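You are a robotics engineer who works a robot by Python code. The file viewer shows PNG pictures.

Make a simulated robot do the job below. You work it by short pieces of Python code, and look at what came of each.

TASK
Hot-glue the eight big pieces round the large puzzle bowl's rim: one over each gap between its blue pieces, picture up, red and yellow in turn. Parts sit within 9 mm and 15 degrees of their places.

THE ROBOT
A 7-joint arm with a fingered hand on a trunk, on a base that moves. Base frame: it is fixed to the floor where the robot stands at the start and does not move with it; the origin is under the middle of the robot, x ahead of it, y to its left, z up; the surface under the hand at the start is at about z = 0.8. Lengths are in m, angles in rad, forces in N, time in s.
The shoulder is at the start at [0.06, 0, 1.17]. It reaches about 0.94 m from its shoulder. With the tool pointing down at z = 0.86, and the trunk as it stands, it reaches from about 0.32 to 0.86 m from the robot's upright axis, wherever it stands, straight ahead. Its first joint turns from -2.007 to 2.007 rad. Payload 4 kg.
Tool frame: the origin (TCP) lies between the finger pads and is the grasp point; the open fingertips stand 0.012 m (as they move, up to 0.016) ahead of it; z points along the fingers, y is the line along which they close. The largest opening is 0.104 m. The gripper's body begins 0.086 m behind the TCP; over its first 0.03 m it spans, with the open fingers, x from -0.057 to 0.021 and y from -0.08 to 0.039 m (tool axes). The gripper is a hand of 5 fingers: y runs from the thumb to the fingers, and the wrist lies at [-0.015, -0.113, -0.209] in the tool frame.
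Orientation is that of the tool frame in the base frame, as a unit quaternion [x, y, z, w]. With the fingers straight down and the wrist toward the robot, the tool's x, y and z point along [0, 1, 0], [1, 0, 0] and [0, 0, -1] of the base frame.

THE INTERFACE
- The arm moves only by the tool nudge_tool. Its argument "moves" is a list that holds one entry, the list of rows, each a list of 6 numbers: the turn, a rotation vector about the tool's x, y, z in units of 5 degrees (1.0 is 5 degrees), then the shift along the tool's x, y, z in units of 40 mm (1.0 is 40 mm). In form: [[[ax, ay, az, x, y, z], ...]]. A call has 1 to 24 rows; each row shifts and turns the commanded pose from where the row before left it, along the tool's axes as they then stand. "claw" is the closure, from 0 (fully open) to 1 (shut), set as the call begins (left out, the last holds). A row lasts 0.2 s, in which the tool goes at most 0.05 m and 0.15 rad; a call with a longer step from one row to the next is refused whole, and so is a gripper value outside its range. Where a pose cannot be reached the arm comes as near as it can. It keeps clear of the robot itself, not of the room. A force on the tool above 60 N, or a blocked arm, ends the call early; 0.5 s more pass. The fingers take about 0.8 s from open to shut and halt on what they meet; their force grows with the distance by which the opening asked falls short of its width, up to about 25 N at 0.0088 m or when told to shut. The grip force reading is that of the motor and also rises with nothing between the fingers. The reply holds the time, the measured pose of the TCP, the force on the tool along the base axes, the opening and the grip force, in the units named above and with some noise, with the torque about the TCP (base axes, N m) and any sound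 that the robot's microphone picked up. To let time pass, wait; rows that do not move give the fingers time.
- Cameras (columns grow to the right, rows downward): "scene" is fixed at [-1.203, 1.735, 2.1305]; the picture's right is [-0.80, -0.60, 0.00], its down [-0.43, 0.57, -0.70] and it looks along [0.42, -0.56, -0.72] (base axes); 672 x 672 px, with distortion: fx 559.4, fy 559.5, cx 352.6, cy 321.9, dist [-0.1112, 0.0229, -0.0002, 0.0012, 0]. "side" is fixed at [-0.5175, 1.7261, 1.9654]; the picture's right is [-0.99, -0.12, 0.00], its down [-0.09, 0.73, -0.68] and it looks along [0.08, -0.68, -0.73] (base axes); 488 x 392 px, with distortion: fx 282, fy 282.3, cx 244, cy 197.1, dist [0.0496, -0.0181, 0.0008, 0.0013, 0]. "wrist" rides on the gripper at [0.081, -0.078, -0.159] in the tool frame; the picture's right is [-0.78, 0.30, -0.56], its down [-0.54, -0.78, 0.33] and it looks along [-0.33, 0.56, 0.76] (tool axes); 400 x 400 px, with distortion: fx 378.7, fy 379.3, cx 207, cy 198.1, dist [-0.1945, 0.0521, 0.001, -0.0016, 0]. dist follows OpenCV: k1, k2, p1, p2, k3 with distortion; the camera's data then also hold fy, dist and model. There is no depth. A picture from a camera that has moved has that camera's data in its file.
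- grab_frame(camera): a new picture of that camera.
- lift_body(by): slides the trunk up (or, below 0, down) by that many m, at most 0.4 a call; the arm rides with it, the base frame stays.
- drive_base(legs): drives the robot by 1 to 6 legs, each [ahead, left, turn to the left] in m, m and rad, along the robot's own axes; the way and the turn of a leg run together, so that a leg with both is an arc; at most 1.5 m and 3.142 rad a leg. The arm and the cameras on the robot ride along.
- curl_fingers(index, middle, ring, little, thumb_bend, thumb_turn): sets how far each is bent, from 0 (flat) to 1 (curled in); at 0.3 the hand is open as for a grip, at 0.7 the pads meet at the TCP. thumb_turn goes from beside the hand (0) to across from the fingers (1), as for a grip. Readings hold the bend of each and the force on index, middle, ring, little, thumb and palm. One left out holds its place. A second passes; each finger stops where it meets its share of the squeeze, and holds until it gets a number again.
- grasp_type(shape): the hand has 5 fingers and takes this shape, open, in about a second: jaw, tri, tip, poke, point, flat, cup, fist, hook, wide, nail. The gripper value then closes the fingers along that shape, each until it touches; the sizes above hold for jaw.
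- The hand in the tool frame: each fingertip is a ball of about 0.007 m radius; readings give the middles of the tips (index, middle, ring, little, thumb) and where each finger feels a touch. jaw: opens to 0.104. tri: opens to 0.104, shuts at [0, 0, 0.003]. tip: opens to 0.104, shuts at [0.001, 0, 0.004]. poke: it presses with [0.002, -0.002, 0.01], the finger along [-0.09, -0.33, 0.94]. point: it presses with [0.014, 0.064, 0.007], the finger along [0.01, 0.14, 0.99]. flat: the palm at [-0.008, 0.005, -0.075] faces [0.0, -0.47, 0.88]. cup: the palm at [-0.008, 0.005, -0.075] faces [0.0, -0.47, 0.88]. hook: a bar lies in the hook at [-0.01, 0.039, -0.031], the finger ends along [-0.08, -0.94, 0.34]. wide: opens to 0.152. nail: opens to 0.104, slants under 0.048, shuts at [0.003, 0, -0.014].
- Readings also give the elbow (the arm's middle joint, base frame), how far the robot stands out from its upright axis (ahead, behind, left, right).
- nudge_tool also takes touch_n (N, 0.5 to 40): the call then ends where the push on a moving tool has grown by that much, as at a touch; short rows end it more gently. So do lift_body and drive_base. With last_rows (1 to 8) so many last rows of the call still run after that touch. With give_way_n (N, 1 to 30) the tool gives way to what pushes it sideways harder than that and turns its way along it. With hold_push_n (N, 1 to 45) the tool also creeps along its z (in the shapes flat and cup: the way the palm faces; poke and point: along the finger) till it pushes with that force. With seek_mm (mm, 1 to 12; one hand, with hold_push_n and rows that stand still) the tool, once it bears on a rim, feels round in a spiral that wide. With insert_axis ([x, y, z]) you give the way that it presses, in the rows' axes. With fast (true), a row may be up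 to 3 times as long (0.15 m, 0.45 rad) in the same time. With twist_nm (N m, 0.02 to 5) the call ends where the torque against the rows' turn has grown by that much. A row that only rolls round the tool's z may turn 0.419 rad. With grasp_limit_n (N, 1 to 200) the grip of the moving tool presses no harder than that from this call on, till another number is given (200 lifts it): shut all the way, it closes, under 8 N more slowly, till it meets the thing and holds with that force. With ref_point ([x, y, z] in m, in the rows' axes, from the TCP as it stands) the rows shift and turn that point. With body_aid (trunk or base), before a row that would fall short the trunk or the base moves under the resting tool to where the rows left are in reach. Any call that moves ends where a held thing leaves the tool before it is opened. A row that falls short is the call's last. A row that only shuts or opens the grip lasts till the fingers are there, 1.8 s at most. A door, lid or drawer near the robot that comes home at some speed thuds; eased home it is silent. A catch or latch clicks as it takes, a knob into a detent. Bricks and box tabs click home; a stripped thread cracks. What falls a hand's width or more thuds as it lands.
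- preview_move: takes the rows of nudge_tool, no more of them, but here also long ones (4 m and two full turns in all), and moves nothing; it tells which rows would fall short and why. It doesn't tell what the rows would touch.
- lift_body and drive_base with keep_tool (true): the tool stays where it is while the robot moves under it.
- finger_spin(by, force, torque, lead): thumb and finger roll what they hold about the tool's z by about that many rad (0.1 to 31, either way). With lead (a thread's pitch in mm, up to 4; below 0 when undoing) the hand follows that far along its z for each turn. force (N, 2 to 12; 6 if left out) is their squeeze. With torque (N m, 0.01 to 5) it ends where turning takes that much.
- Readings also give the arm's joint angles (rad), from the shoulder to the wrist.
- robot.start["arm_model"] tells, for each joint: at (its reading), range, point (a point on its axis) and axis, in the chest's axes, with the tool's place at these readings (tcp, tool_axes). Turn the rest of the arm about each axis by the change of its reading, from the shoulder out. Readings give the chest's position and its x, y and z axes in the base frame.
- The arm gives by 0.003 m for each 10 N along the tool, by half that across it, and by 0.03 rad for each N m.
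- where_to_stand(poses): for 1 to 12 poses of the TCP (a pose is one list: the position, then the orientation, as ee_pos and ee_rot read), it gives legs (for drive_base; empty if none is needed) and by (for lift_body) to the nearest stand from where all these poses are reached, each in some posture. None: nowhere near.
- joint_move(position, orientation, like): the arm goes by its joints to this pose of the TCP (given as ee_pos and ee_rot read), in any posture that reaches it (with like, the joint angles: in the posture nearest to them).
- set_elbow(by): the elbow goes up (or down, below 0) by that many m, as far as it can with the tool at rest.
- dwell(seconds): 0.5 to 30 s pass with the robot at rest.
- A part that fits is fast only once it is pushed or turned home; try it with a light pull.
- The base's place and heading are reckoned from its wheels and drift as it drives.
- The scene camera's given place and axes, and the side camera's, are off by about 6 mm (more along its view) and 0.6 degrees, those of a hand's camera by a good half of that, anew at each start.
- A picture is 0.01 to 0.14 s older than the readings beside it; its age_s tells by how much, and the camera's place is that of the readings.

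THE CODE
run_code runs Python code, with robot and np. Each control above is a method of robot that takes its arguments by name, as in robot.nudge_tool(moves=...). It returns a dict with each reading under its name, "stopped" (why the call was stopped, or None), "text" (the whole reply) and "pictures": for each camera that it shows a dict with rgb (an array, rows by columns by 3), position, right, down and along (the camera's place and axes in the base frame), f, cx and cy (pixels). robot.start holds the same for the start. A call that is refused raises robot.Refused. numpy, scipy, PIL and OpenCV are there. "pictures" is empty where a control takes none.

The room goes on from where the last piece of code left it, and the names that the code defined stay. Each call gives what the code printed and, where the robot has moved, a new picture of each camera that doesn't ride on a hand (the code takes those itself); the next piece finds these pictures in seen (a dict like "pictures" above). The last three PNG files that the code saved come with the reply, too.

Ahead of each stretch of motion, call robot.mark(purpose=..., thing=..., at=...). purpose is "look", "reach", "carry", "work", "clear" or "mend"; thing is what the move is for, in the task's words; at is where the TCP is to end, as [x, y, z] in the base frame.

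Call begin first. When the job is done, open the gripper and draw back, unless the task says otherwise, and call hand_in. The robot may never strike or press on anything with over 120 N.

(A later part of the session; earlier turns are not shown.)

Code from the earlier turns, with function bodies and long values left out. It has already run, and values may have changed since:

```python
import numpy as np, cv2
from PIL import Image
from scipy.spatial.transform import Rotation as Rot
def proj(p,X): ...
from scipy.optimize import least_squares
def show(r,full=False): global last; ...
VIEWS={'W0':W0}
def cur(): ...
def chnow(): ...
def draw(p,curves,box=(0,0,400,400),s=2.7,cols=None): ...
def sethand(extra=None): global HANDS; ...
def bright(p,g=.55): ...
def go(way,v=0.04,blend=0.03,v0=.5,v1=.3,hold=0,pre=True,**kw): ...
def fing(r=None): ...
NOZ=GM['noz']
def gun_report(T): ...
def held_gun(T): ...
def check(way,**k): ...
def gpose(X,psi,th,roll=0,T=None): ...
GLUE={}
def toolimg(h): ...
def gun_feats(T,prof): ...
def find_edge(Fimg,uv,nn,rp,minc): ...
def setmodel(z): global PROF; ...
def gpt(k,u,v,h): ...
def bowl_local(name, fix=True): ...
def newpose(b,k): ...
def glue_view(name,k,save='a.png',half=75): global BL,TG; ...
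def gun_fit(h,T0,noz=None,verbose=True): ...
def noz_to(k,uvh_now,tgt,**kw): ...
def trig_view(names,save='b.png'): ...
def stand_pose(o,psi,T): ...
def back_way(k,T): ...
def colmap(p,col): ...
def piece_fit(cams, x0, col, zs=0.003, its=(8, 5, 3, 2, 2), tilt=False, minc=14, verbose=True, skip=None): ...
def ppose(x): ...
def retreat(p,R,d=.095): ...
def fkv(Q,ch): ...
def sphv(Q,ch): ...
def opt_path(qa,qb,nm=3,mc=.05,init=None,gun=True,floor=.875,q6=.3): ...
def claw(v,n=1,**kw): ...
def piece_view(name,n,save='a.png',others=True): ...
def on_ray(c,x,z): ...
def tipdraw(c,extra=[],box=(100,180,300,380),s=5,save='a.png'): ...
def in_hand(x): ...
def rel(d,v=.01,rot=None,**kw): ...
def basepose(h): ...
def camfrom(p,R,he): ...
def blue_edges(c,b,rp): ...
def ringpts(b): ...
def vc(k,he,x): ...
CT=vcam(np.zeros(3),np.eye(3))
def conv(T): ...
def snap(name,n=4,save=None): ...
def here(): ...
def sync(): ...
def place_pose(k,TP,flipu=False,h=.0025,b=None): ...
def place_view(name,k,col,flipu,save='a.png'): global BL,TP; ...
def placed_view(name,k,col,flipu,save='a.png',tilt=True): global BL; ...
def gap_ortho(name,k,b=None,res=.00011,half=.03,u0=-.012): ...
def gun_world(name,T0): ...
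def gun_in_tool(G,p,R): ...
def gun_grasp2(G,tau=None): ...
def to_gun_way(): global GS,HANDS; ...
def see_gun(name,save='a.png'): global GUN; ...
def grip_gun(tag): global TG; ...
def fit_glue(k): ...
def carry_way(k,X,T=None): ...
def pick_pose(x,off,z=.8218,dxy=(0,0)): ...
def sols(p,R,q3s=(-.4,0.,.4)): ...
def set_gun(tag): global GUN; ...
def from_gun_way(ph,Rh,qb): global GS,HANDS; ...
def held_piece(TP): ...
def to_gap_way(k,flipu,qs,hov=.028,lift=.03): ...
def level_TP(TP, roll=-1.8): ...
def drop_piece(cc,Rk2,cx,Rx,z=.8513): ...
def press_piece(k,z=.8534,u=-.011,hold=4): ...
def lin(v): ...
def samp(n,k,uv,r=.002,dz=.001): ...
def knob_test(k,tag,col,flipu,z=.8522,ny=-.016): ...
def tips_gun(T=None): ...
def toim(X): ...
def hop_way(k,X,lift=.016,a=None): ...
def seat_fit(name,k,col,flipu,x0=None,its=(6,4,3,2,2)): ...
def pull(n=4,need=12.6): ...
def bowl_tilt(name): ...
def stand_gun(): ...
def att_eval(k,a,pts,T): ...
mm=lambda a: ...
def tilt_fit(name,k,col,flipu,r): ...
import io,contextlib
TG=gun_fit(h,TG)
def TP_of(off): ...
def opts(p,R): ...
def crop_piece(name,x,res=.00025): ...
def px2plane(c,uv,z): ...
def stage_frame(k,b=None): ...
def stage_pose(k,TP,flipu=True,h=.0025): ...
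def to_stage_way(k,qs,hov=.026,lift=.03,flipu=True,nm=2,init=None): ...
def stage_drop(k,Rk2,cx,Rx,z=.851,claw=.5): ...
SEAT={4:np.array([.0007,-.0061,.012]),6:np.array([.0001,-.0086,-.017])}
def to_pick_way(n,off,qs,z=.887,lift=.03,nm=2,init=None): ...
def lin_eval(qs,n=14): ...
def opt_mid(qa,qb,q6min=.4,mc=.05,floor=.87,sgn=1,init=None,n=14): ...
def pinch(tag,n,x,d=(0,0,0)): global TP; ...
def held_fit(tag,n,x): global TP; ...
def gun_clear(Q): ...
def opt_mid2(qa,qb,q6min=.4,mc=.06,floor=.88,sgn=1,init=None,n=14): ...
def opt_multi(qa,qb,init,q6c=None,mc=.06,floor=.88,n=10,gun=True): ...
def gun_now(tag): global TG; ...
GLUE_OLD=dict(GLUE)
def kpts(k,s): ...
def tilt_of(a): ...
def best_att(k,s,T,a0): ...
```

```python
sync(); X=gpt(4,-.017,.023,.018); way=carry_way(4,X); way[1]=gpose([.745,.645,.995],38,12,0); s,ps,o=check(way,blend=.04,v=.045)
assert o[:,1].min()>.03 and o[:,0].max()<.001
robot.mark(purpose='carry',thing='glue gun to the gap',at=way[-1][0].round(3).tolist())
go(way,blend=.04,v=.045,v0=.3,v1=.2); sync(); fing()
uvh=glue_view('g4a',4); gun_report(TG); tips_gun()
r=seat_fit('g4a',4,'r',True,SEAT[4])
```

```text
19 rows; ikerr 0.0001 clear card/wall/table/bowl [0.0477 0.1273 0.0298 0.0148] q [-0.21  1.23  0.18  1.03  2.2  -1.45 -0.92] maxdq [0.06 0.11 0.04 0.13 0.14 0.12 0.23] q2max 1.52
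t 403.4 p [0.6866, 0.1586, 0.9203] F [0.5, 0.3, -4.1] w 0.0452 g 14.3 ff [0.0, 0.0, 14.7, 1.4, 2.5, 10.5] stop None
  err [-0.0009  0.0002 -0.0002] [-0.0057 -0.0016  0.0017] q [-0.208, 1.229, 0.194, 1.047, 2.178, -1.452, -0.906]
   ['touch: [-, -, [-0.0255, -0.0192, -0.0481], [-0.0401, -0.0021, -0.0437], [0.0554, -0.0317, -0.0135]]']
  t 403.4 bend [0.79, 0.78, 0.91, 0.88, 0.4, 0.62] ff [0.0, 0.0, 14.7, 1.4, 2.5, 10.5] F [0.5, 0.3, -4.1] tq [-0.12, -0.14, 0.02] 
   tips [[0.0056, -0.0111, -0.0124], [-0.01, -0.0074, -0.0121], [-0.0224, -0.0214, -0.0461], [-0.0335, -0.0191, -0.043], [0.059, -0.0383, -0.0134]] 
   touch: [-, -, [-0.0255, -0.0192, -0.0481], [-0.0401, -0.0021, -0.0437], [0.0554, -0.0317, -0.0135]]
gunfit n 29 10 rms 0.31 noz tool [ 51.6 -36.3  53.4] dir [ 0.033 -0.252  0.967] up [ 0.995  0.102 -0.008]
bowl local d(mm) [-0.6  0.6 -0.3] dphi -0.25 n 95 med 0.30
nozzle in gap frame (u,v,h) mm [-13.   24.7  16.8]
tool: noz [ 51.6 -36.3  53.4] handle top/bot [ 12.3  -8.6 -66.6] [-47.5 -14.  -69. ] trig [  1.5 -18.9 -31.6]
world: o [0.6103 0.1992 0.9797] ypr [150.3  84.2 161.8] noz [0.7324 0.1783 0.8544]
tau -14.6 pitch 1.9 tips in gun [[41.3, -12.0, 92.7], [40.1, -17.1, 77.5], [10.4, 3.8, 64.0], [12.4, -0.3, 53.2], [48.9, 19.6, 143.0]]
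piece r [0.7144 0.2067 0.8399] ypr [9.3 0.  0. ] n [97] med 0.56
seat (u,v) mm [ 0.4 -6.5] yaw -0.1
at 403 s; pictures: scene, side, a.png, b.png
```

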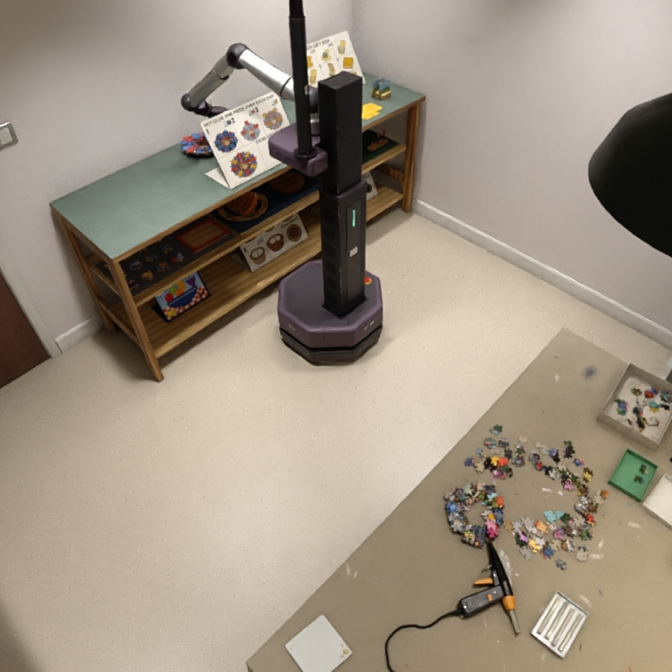

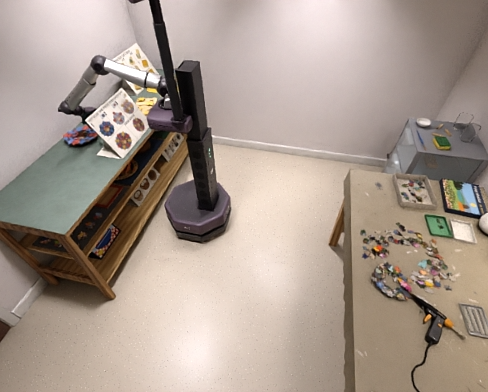

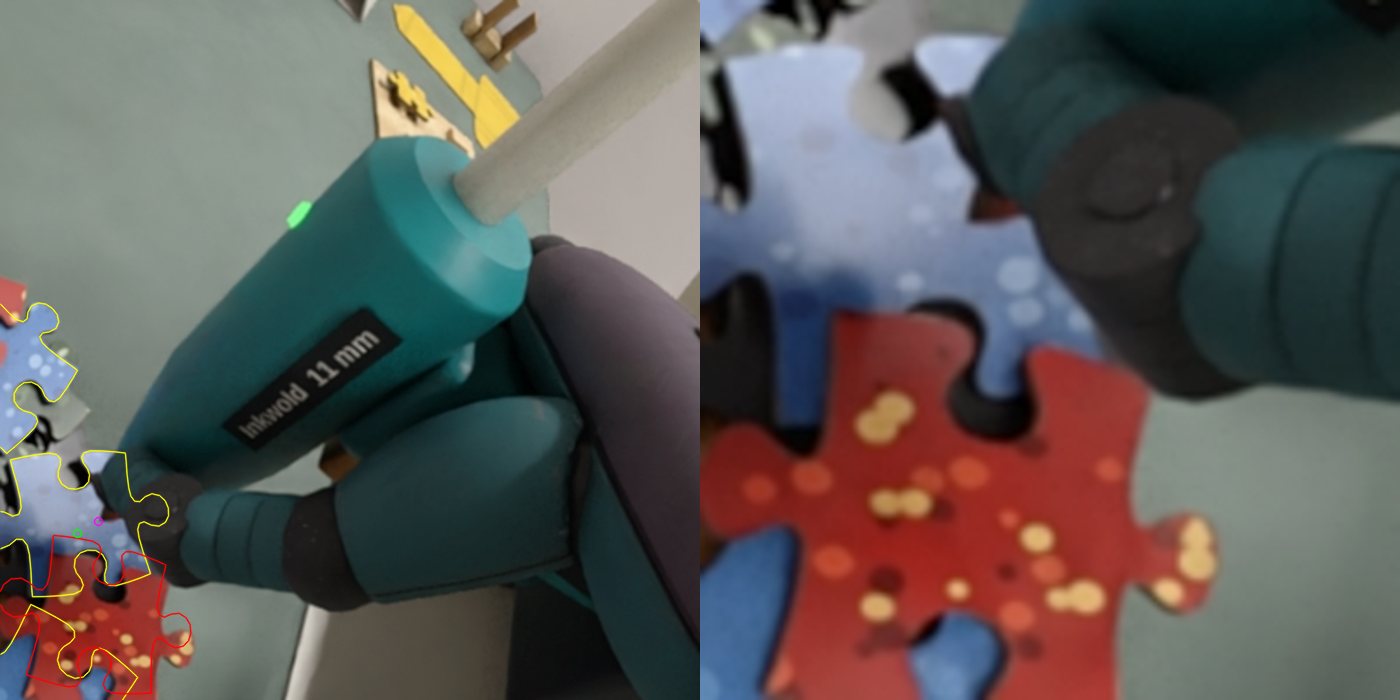

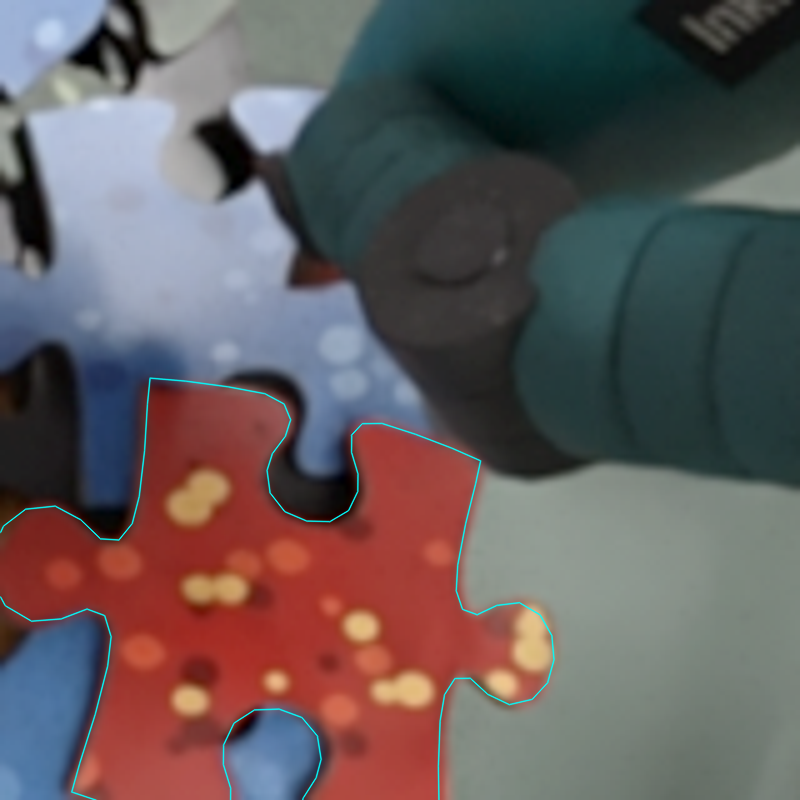

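```python
def noz_zoom(names,T=None,save='b.png'):
    ims=[]
    for n in names:
        h=VIEWS[n]
        with contextlib.redirect_stdout(io.StringIO()): Tn=gun_fit(h,TG) if T is None else T
        u=proj(CT,Tn[0]+Tn[1]@NOZ); x0=int(np.clip(u[0]-25,0,340)); y0=int(np.clip(u[1]-35,0,340))
        ims.append(draw(bright(toolimg(h),.5),[Tn[0]+Tn[1]@NOZ,Tn[0]+Tn[1]@(NOZ-[.008,0,0])],(x0,y0,x0+60,y0+60),9))
    Image.fromarray(np.hstack(ims)).save(save)
noz_zoom(['G26','g4a','x2b'])
```

```text
at 403 s; pictures: b.png
```

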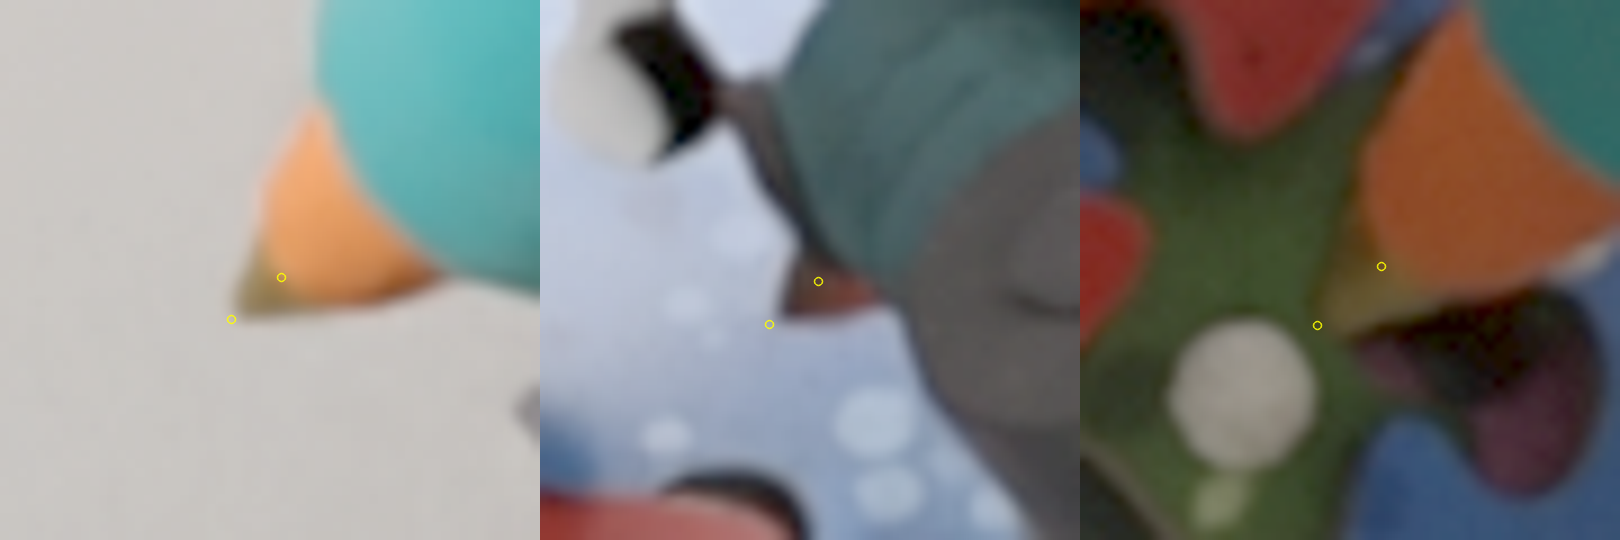

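```python
robot.mark(purpose='work',thing='lay hot glue beside the red piece',at=cur()[0].round(3).tolist())
show(robot.curl_fingers(index=1,middle=1,ring=.93,little=.88)); fing()
uvh=glue_view('g4b',4); gun_report(TG); tips_gun(); noz_zoom(['g4a','g4b'])
```

```text
t 404.3 p [0.6868, 0.1587, 0.9204] F [-0.8, -0.5, -4.2] w 0.0318 g 18.8 ff [1.0, 6.9, 11.3, 0.0, 4.5, 14.7] stop None
  t 404.3 bend [0.85, 0.85, 0.91, 0.87, 0.46, 0.74] ff [1.0, 6.9, 11.3, 0.0, 4.5, 14.7] F [0.07, -0.21, -3.69] tq [-0.08, -0.11, 0.01] 
   tips [[0.0034, -0.018, -0.0243], [-0.0095, -0.0198, -0.0268], [-0.0241, -0.0173, -0.0459], [-0.035, -0.0152, -0.0445], [0.0438, -0.0376, -0.0091]] 
   touch: [[0.0024, -0.0118, -0.0284], [-0.0096, -0.0183, -0.0315], [-0.025, -0.0161, -0.0474], -, [0.0459, -0.0308, -0.0077]]
gunfit n 32 10 rms 0.25 noz tool [ 53.9 -31.8  52.2] dir [ 0.047 -0.222  0.974] up [ 0.99   0.139 -0.016]
bowl local d(mm) [-0.5  0.6  0.2] dphi -0.30 n 104 med 0.28
nozzle in gap frame (u,v,h) mm [-14.5  29.4  18.1]
tool: noz [ 53.9 -31.8  52.2] handle top/bot [ 13.1  -9.  -68.3] [-46.4 -16.7 -70.2] trig [  2.9 -18.7 -33. ]
world: o [0.6125 0.203  0.9798] ypr [165.2  85.3 178.6] noz [0.7347 0.1741 0.8562]
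tau -12.9 pitch 2.7 tips in gun [[32.8, -2.6, 88.4], [30.2, -2.0, 75.4], [10.4, -2.0, 61.6], [10.8, -5.8, 51.1], [53.9, 18.2, 125.5]]
at 404 s; pictures: scene, side, a.png, b.png
```

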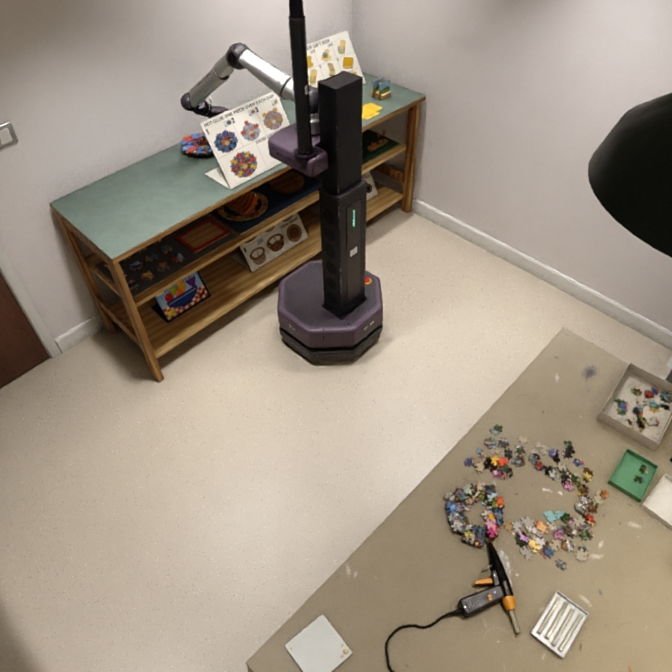

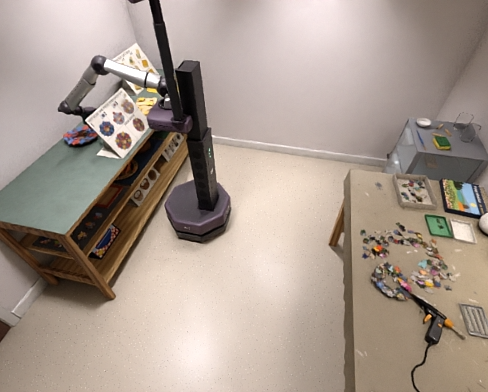

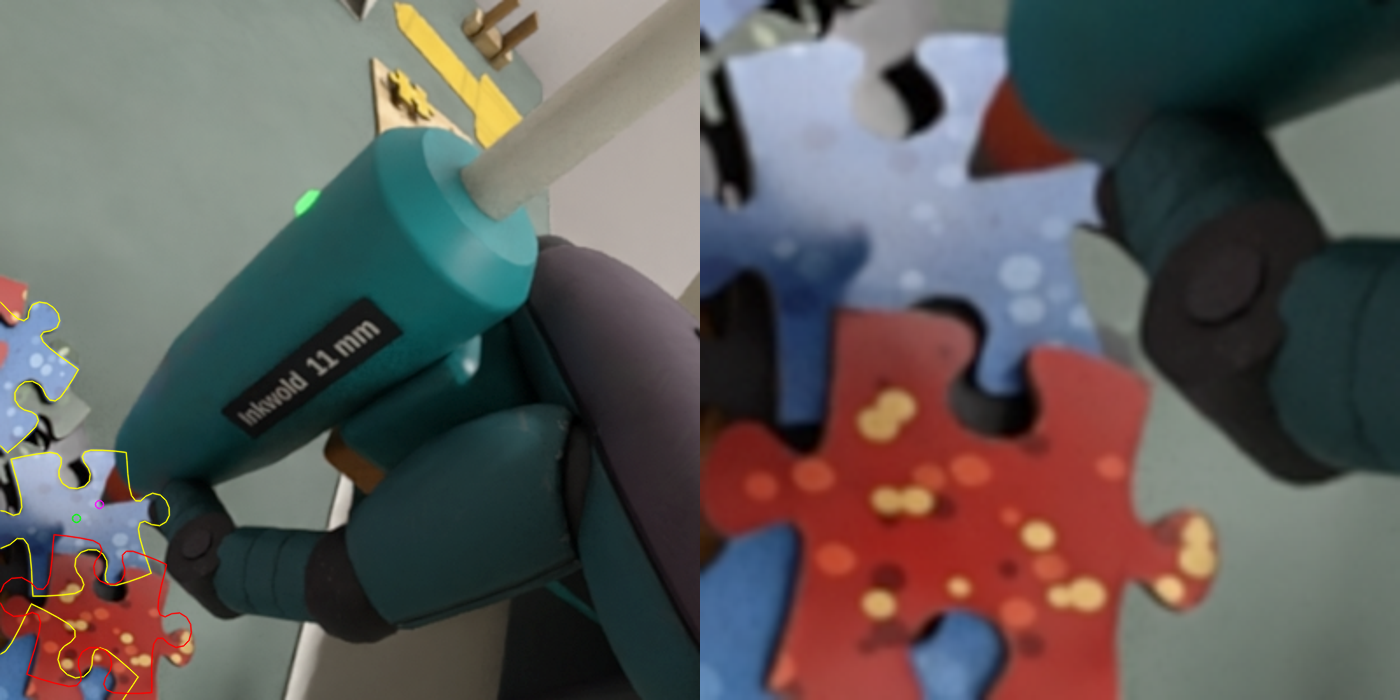

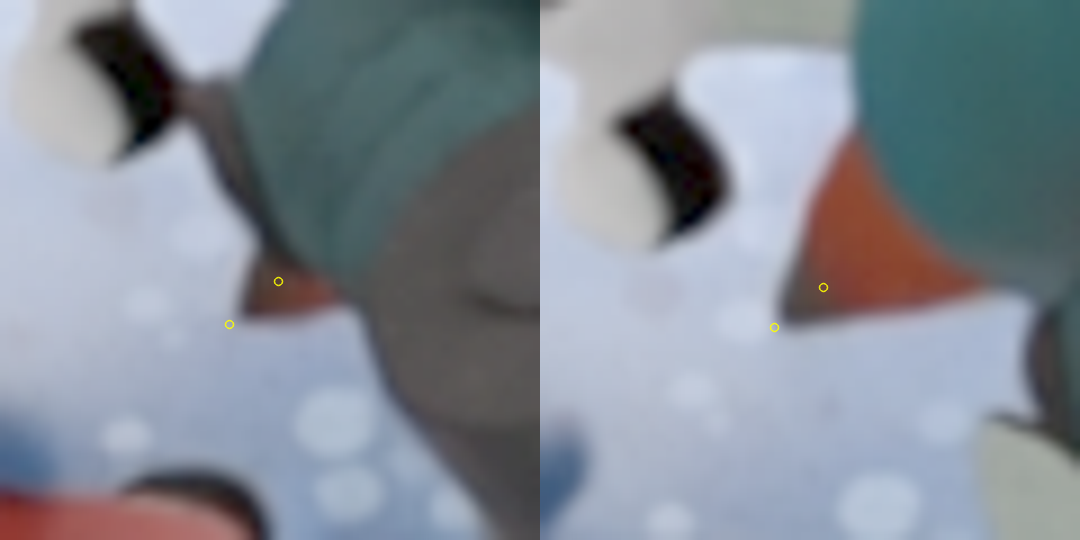

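```python
noz_to(4,uvh,mm([[-17,21.5,7.5]]),v=.008,v0=.8,v1=.5,pre=False)
show(robot.curl_fingers(index=1,middle=1)); fing()
uvh=glue_view('g4c',4); tips_gun(); noz_zoom(['g4b','g4c'])
```

```text
t 405.5 p [0.6868, 0.1663, 0.91] F [0.1, 0.5, -3.4] w 0.0411 g 17.8 ff [2.4, 6.6, 10.2, 0.0, 3.6, 13.6] stop None
  err [-0.0012 -0.0003  0.0004] [0.0008 0.0019 0.0016] q [-0.22, 1.258, 0.197, 1.021, 2.18, -1.457, -0.899]
   ['touch: [[0.0038, -0.0117, -0.0302], [-0.0089, -0.0185, -0.0318], [-0.0249, -0.016, -0.0462], -, [0.0556, -0.0282, -0.0151]]']
t 406.4 p [0.6869, 0.1662, 0.9099] F [0.5, 0.5, -4.6] w 0.0413 g 18.5 ff [3.9, 6.2, 10.3, 0.0, 2.7, 14.6] stop None
  t 406.4 bend [0.85, 0.86, 0.91, 0.87, 0.44, 0.64] ff [3.9, 6.2, 10.3, 0.0, 2.7, 14.6] F [-0.03, -0.13, -3.63] tq [-0.13, -0.09, -0.03] 
   tips [[0.004, -0.0163, -0.0268], [-0.0102, -0.0181, -0.026], [-0.0241, -0.0173, -0.0459], [-0.035, -0.0152, -0.0445], [0.0566, -0.0341, -0.0166]] 
   touch: [[0.0042, -0.0134, -0.0317], [-0.0104, -0.0165, -0.0322], [-0.0246, -0.0157, -0.0475], -, [0.0546, -0.0271, -0.0156]]
gunfit n 32 10 rms 0.30 noz tool [ 51.5 -25.9  54.3] dir [ 0.026 -0.184  0.983] up [0.987 0.164 0.004]
bowl local d(mm) [-0.1  0.8  0.6] dphi -0.35 n 94 med 0.31
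nozzle in gap frame (u,v,h) mm [-12.2  27.    6.8]
tau -10.6 pitch 1.5 tips in gun [[30.0, -1.9, 89.7], [30.8, -2.6, 75.4], [10.7, -1.9, 61.8], [11.4, -6.0, 51.4], [44.7, 21.9, 138.8]]
at 406 s; pictures: scene, side, a.png, b.png
```

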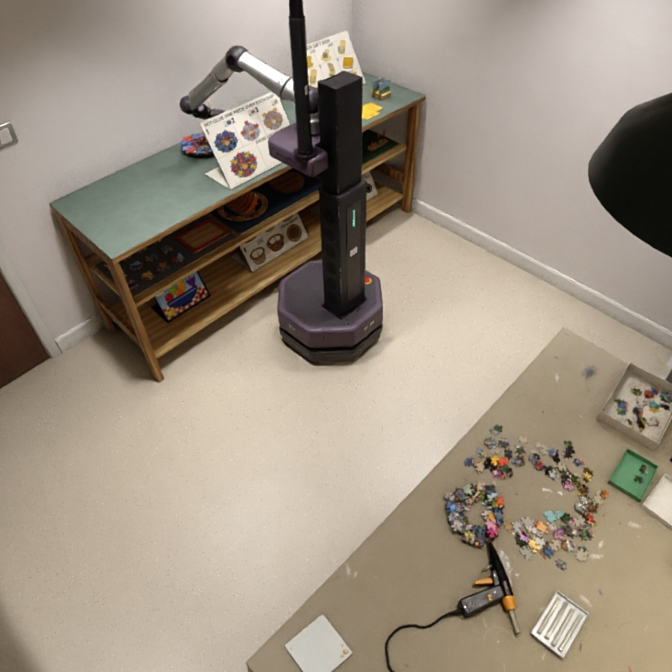

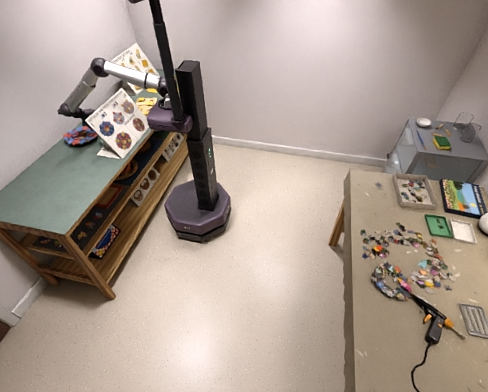

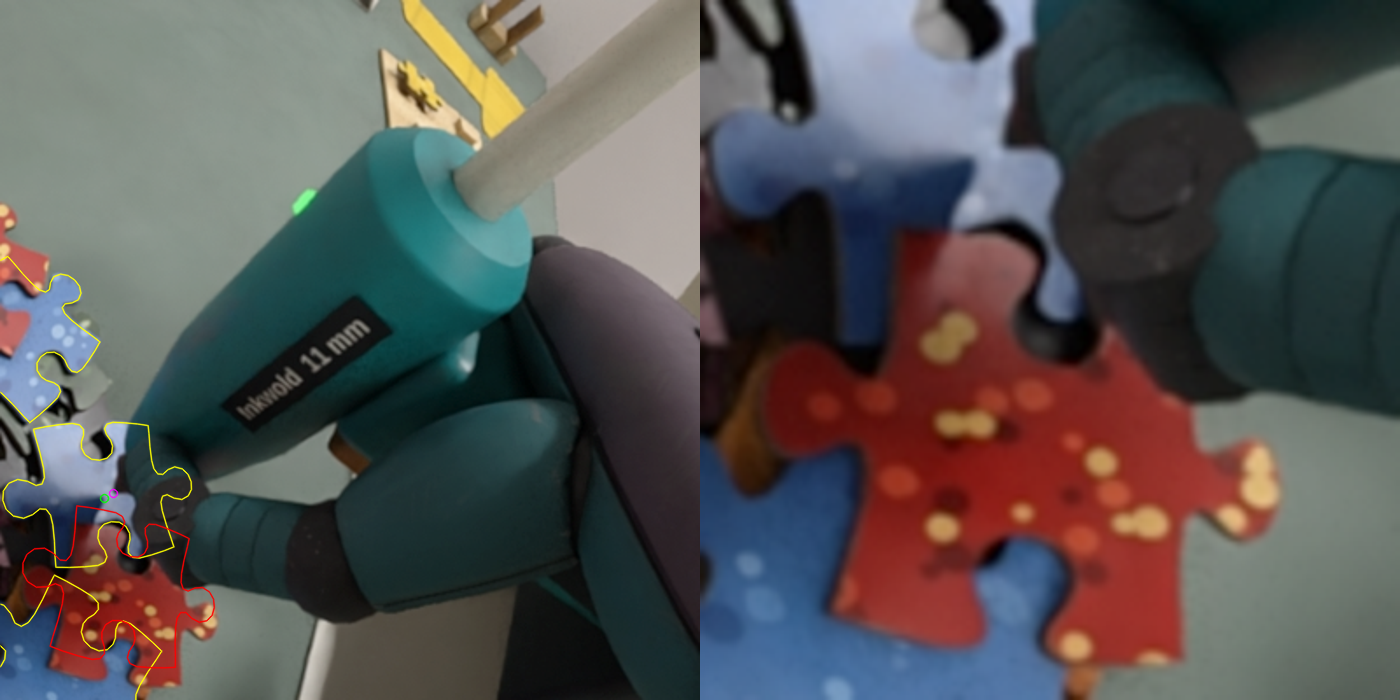

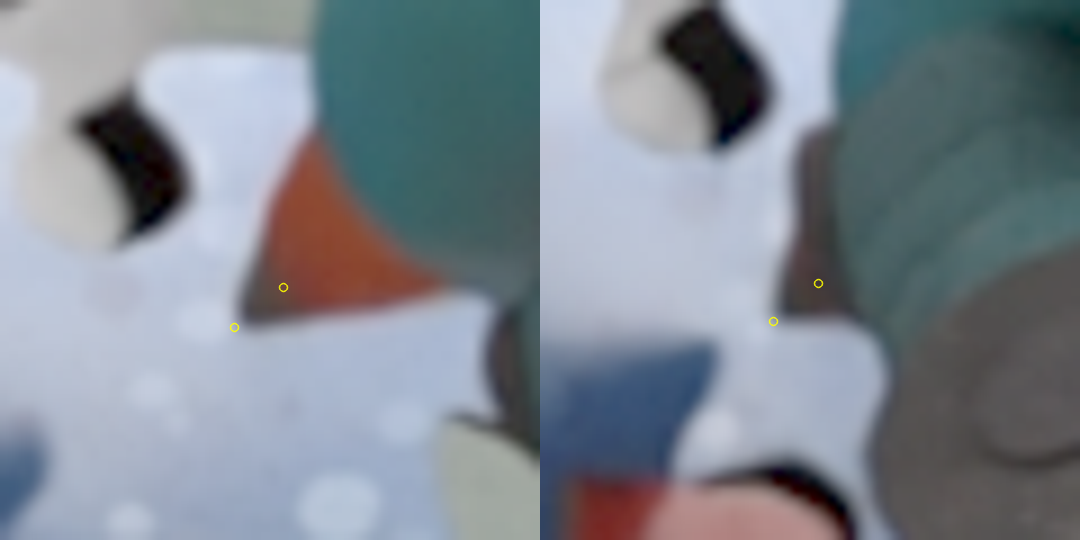

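```python
noz_to(4,uvh,mm([[-18,19.8,7.5]]),v=.008,v0=.8,v1=.5,pre=False)
show(robot.curl_fingers(index=1,middle=1)); fing()
uvh=glue_view('g4d',4); tips_gun(); noz_zoom(['g4c','g4d'])
```

```text
t 407.3 p [0.6925, 0.1749, 0.9121] F [0.2, 0.3, -4.3] w 0.042 g 18.5 ff [3.9, 6.2, 10.3, 0.0, 2.5, 14.5] stop None
  err [-0.      0.0002  0.0018] [0.0008 0.0019 0.0016] q [-0.232, 1.272, 0.204, 0.984, 2.183, -1.48, -0.906]
   ['touch: [[0.0045, -0.013, -0.0318], [-0.01, -0.0166, -0.0321], [-0.0252, -0.0162, -0.0472], -, [0.0559, -0.0255, -0.0159]]']
t 408.2 p [0.6925, 0.1749, 0.9119] F [-0.3, 0.9, -3.1] w 0.0425 g 19.5 ff [5.3, 6.4, 10.0, 0.1, 2.8, 15.5] stop None
  t 408.2 bend [0.86, 0.86, 0.91, 0.87, 0.44, 0.62] ff [5.3, 6.4, 10.0, 0.1, 2.8, 15.5] F [0.11, -0.04, -3.61] tq [-0.11, -0.14, 0.02] 
   tips [[0.0036, -0.0157, -0.0292], [-0.0098, -0.0177, -0.0288], [-0.0241, -0.0173, -0.0459], [-0.035, -0.0152, -0.0445], [0.0579, -0.0334, -0.0173]] 
   touch: [[0.0049, -0.0158, -0.0337], [-0.0096, -0.0171, -0.0333], [-0.0252, -0.0156, -0.047], -, [0.0551, -0.0261, -0.0163]]
gunfit n 32 10 rms 0.39 noz tool [ 51.7 -26.3  54.1] dir [ 0.028 -0.187  0.982] up [0.987 0.163 0.003]
bowl local d(mm) [-0.2  0.2  0.2] dphi -0.30 n 143 med 0.34
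nozzle in gap frame (u,v,h) mm [-18.7  18.4   8.6]
tau -10.8 pitch 1.6 tips in gun [[27.6, -2.2, 89.4], [28.0, -2.5, 75.8], [10.8, -2.0, 61.7], [11.4, -6.0, 51.3], [44.2, 21.4, 140.1]]
at 408 s; pictures: scene, side, a.png, b.png
```

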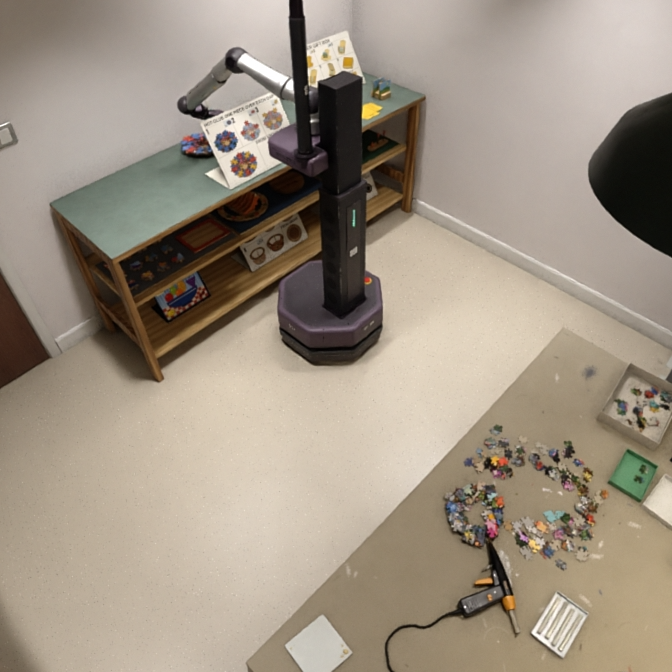

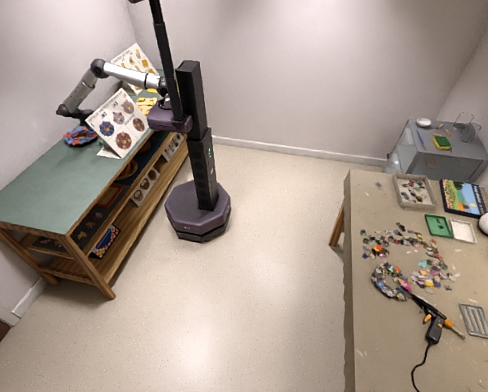

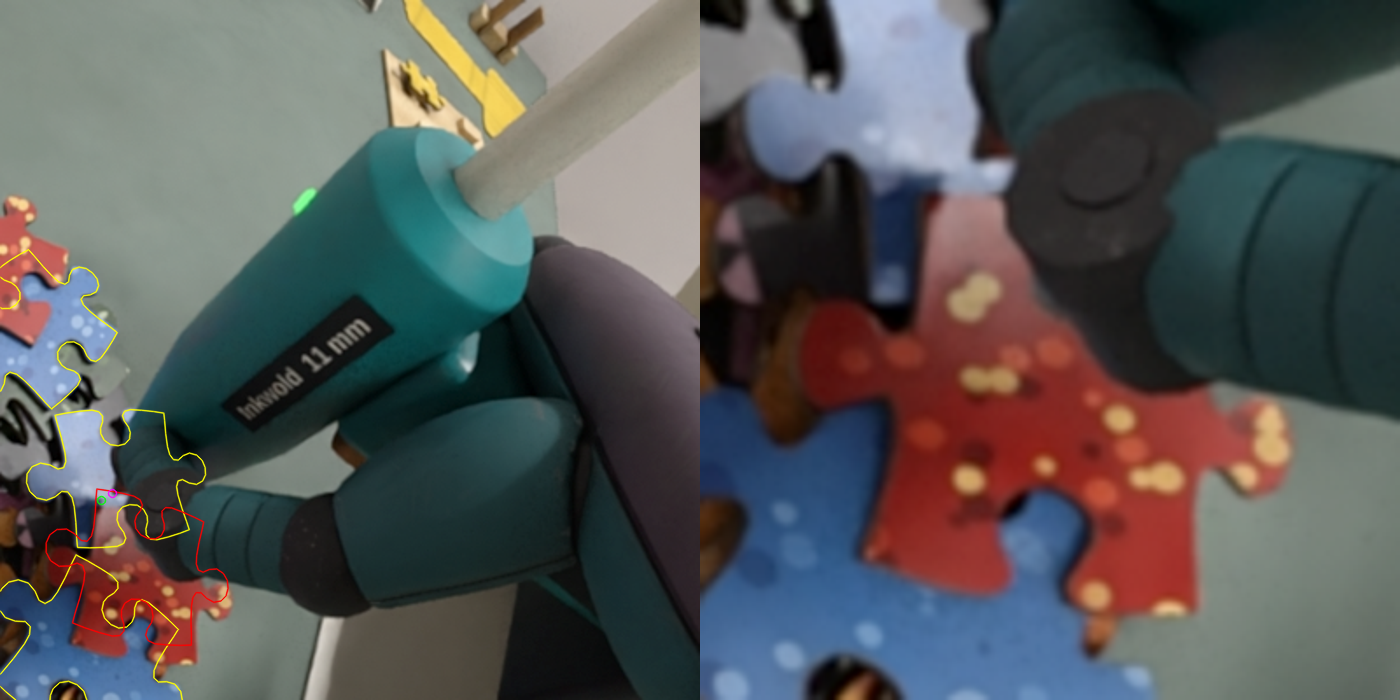

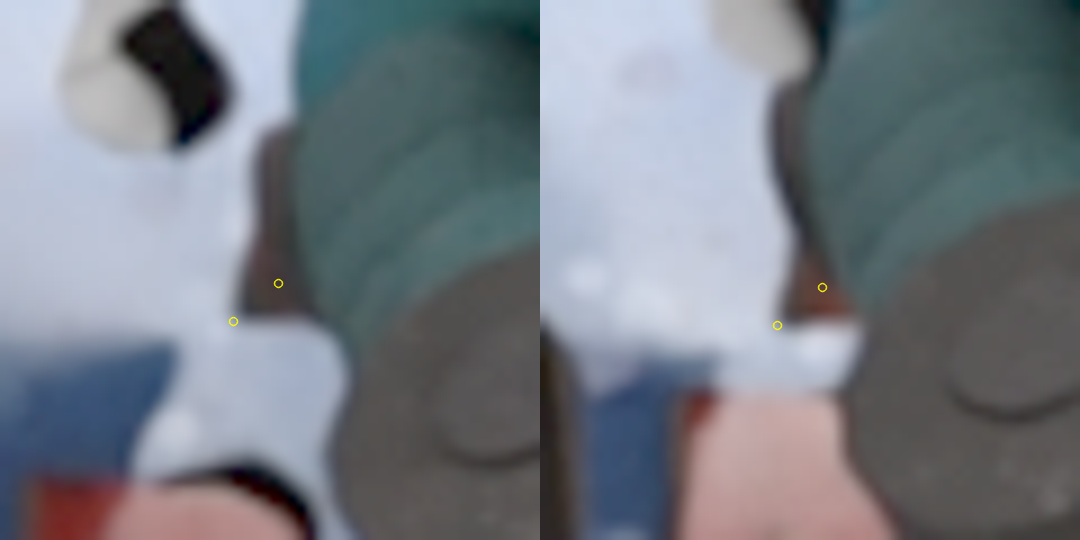

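```python
for i in range(3):
    show(robot.curl_fingers(index=1,middle=1)); ff=last['finger forces']
    if ff[0]+ff[1]>=12.9: break
fing(); T_GLUE0=last['clock']
uvh=glue_view('g4e',4); tips_gun(); noz_zoom(['g4d','g4e'])
```

```text
t 409.1 p [0.6925, 0.1749, 0.912] F [-0.1, -0.1, -4.4] w 0.0429 g 21.0 ff [6.2, 6.7, 9.7, 0.0, 2.9, 16.2] stop None
  t 409.1 bend [0.86, 0.87, 0.91, 0.88, 0.44, 0.62] ff [6.2, 6.7, 9.7, 0.0, 2.9, 16.2] F [-0.07, -0.1, -3.69] tq [-0.1, -0.09, 0.0] 
   tips [[0.0041, -0.016, -0.0302], [-0.0107, -0.0174, -0.0297], [-0.0241, -0.0173, -0.0459], [-0.035, -0.0152, -0.0445], [0.0579, -0.0334, -0.0173]] 
   touch: [[0.0038, -0.014, -0.0341], [-0.0103, -0.0167, -0.0332], [-0.0255, -0.0156, -0.0471], -, [0.0563, -0.0279, -0.0157]]
gunfit n 32 10 rms 0.37 noz tool [ 51.7 -26.4  53.8] dir [ 0.027 -0.187  0.982] up [0.986 0.164 0.004]
bowl local d(mm) [-0.2  0.3  0.3] dphi -0.31 n 138 med 0.33
nozzle in gap frame (u,v,h) mm [-18.8  18.3   8.8]
tau -10.8 pitch 1.6 tips in gun [[27.1, -1.9, 89.8], [27.4, -3.1, 75.0], [11.1, -2.3, 61.7], [11.8, -6.3, 51.3], [44.4, 21.2, 140.1]]
at 409 s; pictures: scene, side, a.png, b.png
```

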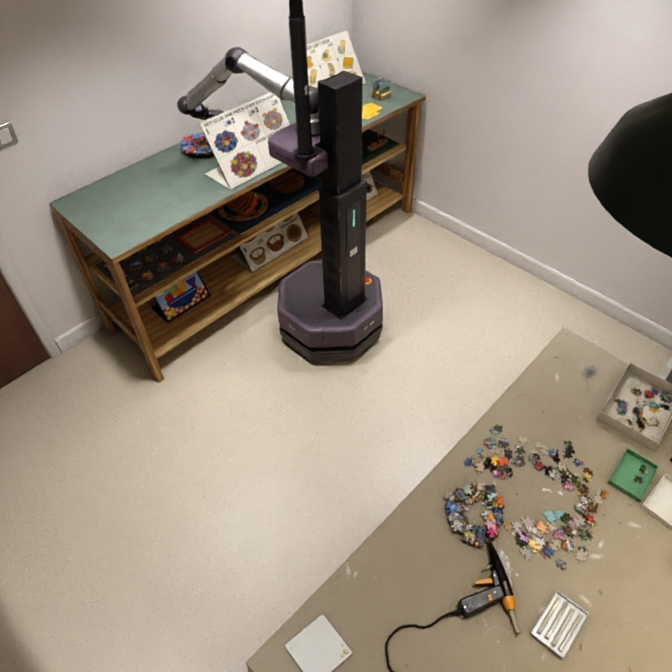

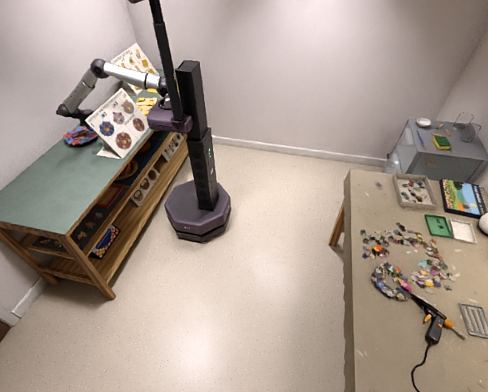

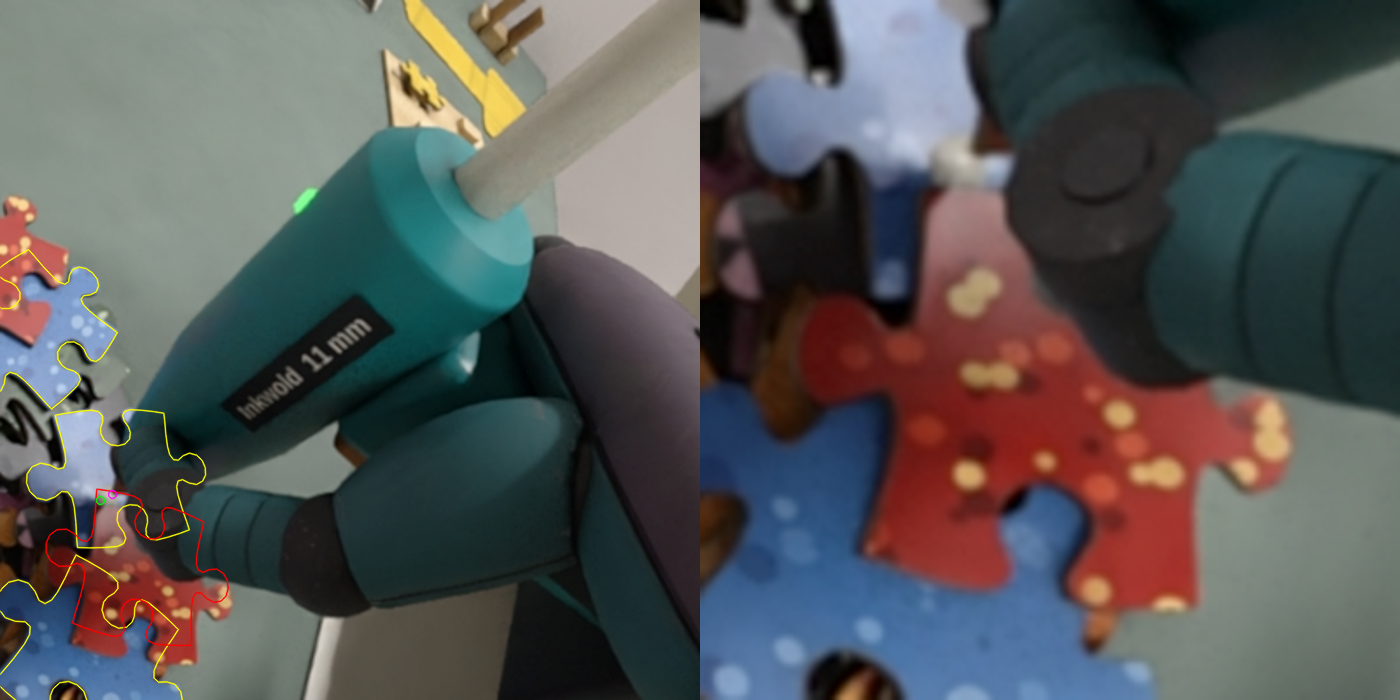

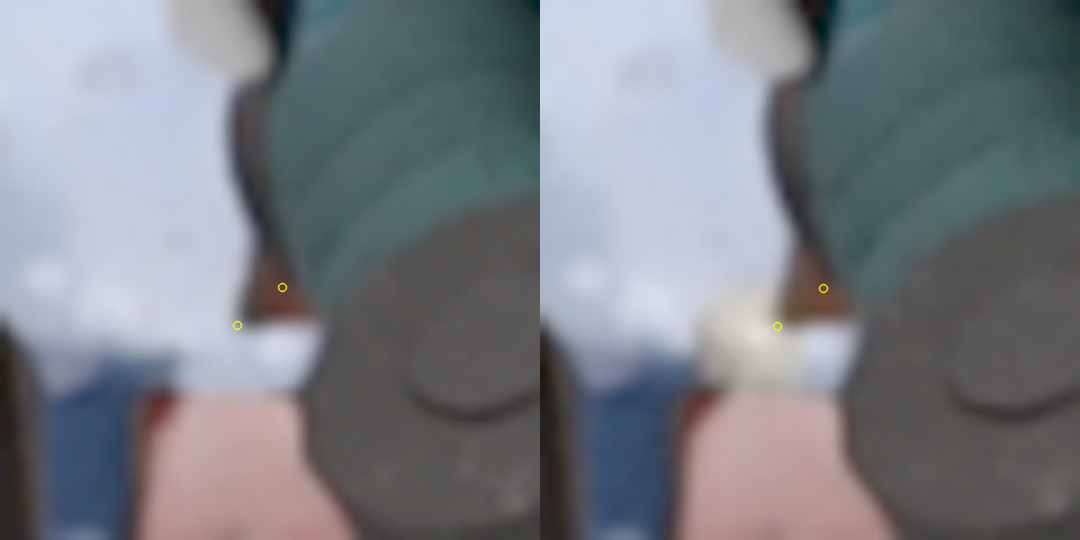

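```python
noz_to(4,uvh,mm([[-12.5,19,7.2],[-4.5,19.6,7.2],[3.5,17.6,7.2],[11.5,17.4,7.2]]),v=.0038,blend=.002,v0=1,v1=.8,pre=False)
show(robot.curl_fingers(index=.825,middle=.82)); fing()
uvh=glue_view('g4f',4); tips_gun(); noz_zoom(['g4e','g4f']); print(last['clock']-T_GLUE0)
Image.fromarray(np.hstack([gap_ortho(n,4,half=.04,res=.000148,u0=0) for n in ['g4e','g4f']])).save('c.png')
```

```text
t 411.3 p [0.6632, 0.1702, 0.9104] F [-0.1, 0.0, -3.4] w 0.0433 g 21.4 ff [6.2, 6.7, 9.6, 0.0, 2.9, 16.1] stop None
  err [ 0.0007 -0.0002  0.0017] [0.0012 0.0019 0.0036] q [-0.218, 1.203, 0.208, 1.15, 2.175, -1.426, -0.829]
   ['touch: [[0.0043, -0.0148, -0.0344], [-0.0101, -0.0168, -0.0334], [-0.0246, -0.0165, -0.0468], -, [0.0563, -0.0271, -0.0166]]']
t 412.2 p [0.6633, 0.1702, 0.9105] F [0.2, -0.2, -4.6] w 0.0418 g 11.7 ff [0.1, 0.0, 12.5, 0.0, 2.4, 8.7] stop None
  t 412.2 bend [0.82, 0.81, 0.9, 0.87, 0.44, 0.62] ff [0.1, 0.0, 12.5, 0.0, 2.4, 8.7] F [0.07, -0.01, -3.91] tq [-0.08, -0.12, -0.01] 
   tips [[0.005, -0.0137, -0.0191], [-0.0101, -0.0145, -0.0181], [-0.0242, -0.0163, -0.0441], [-0.035, -0.0152, -0.0445], [0.0576, -0.0316, -0.0174]] 
   touch: [-, -, [-0.0252, -0.0158, -0.0469], -, [0.056, -0.0247, -0.0159]]
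gunfit n 32 11 rms 0.30 noz tool [ 51.5 -23.7  55.3] dir [ 0.027 -0.165  0.986] up [0.986 0.165 0.001]
bowl local d(mm) [0.3 1.  0.6] dphi -0.29 n 93 med 0.40
nozzle in gap frame (u,v,h) mm [12.5 21.7  6.4]
tau -9.5 pitch 1.5 tips in gun [[36.6, -4.8, 91.1], [37.3, -6.6, 76.0], [11.6, -2.8, 61.8], [10.7, -5.6, 51.4], [42.6, 20.9, 140.0]]
3.099999999999966
bowl local d(mm) [-0.2  0.3  0.3] dphi -0.31 n 138 med 0.33
bowl local d(mm) [0.3 1.  0.6] dphi -0.29 n 93 med 0.40
at 412 s; pictures: scene, side, a.png, b.png, c.png
```

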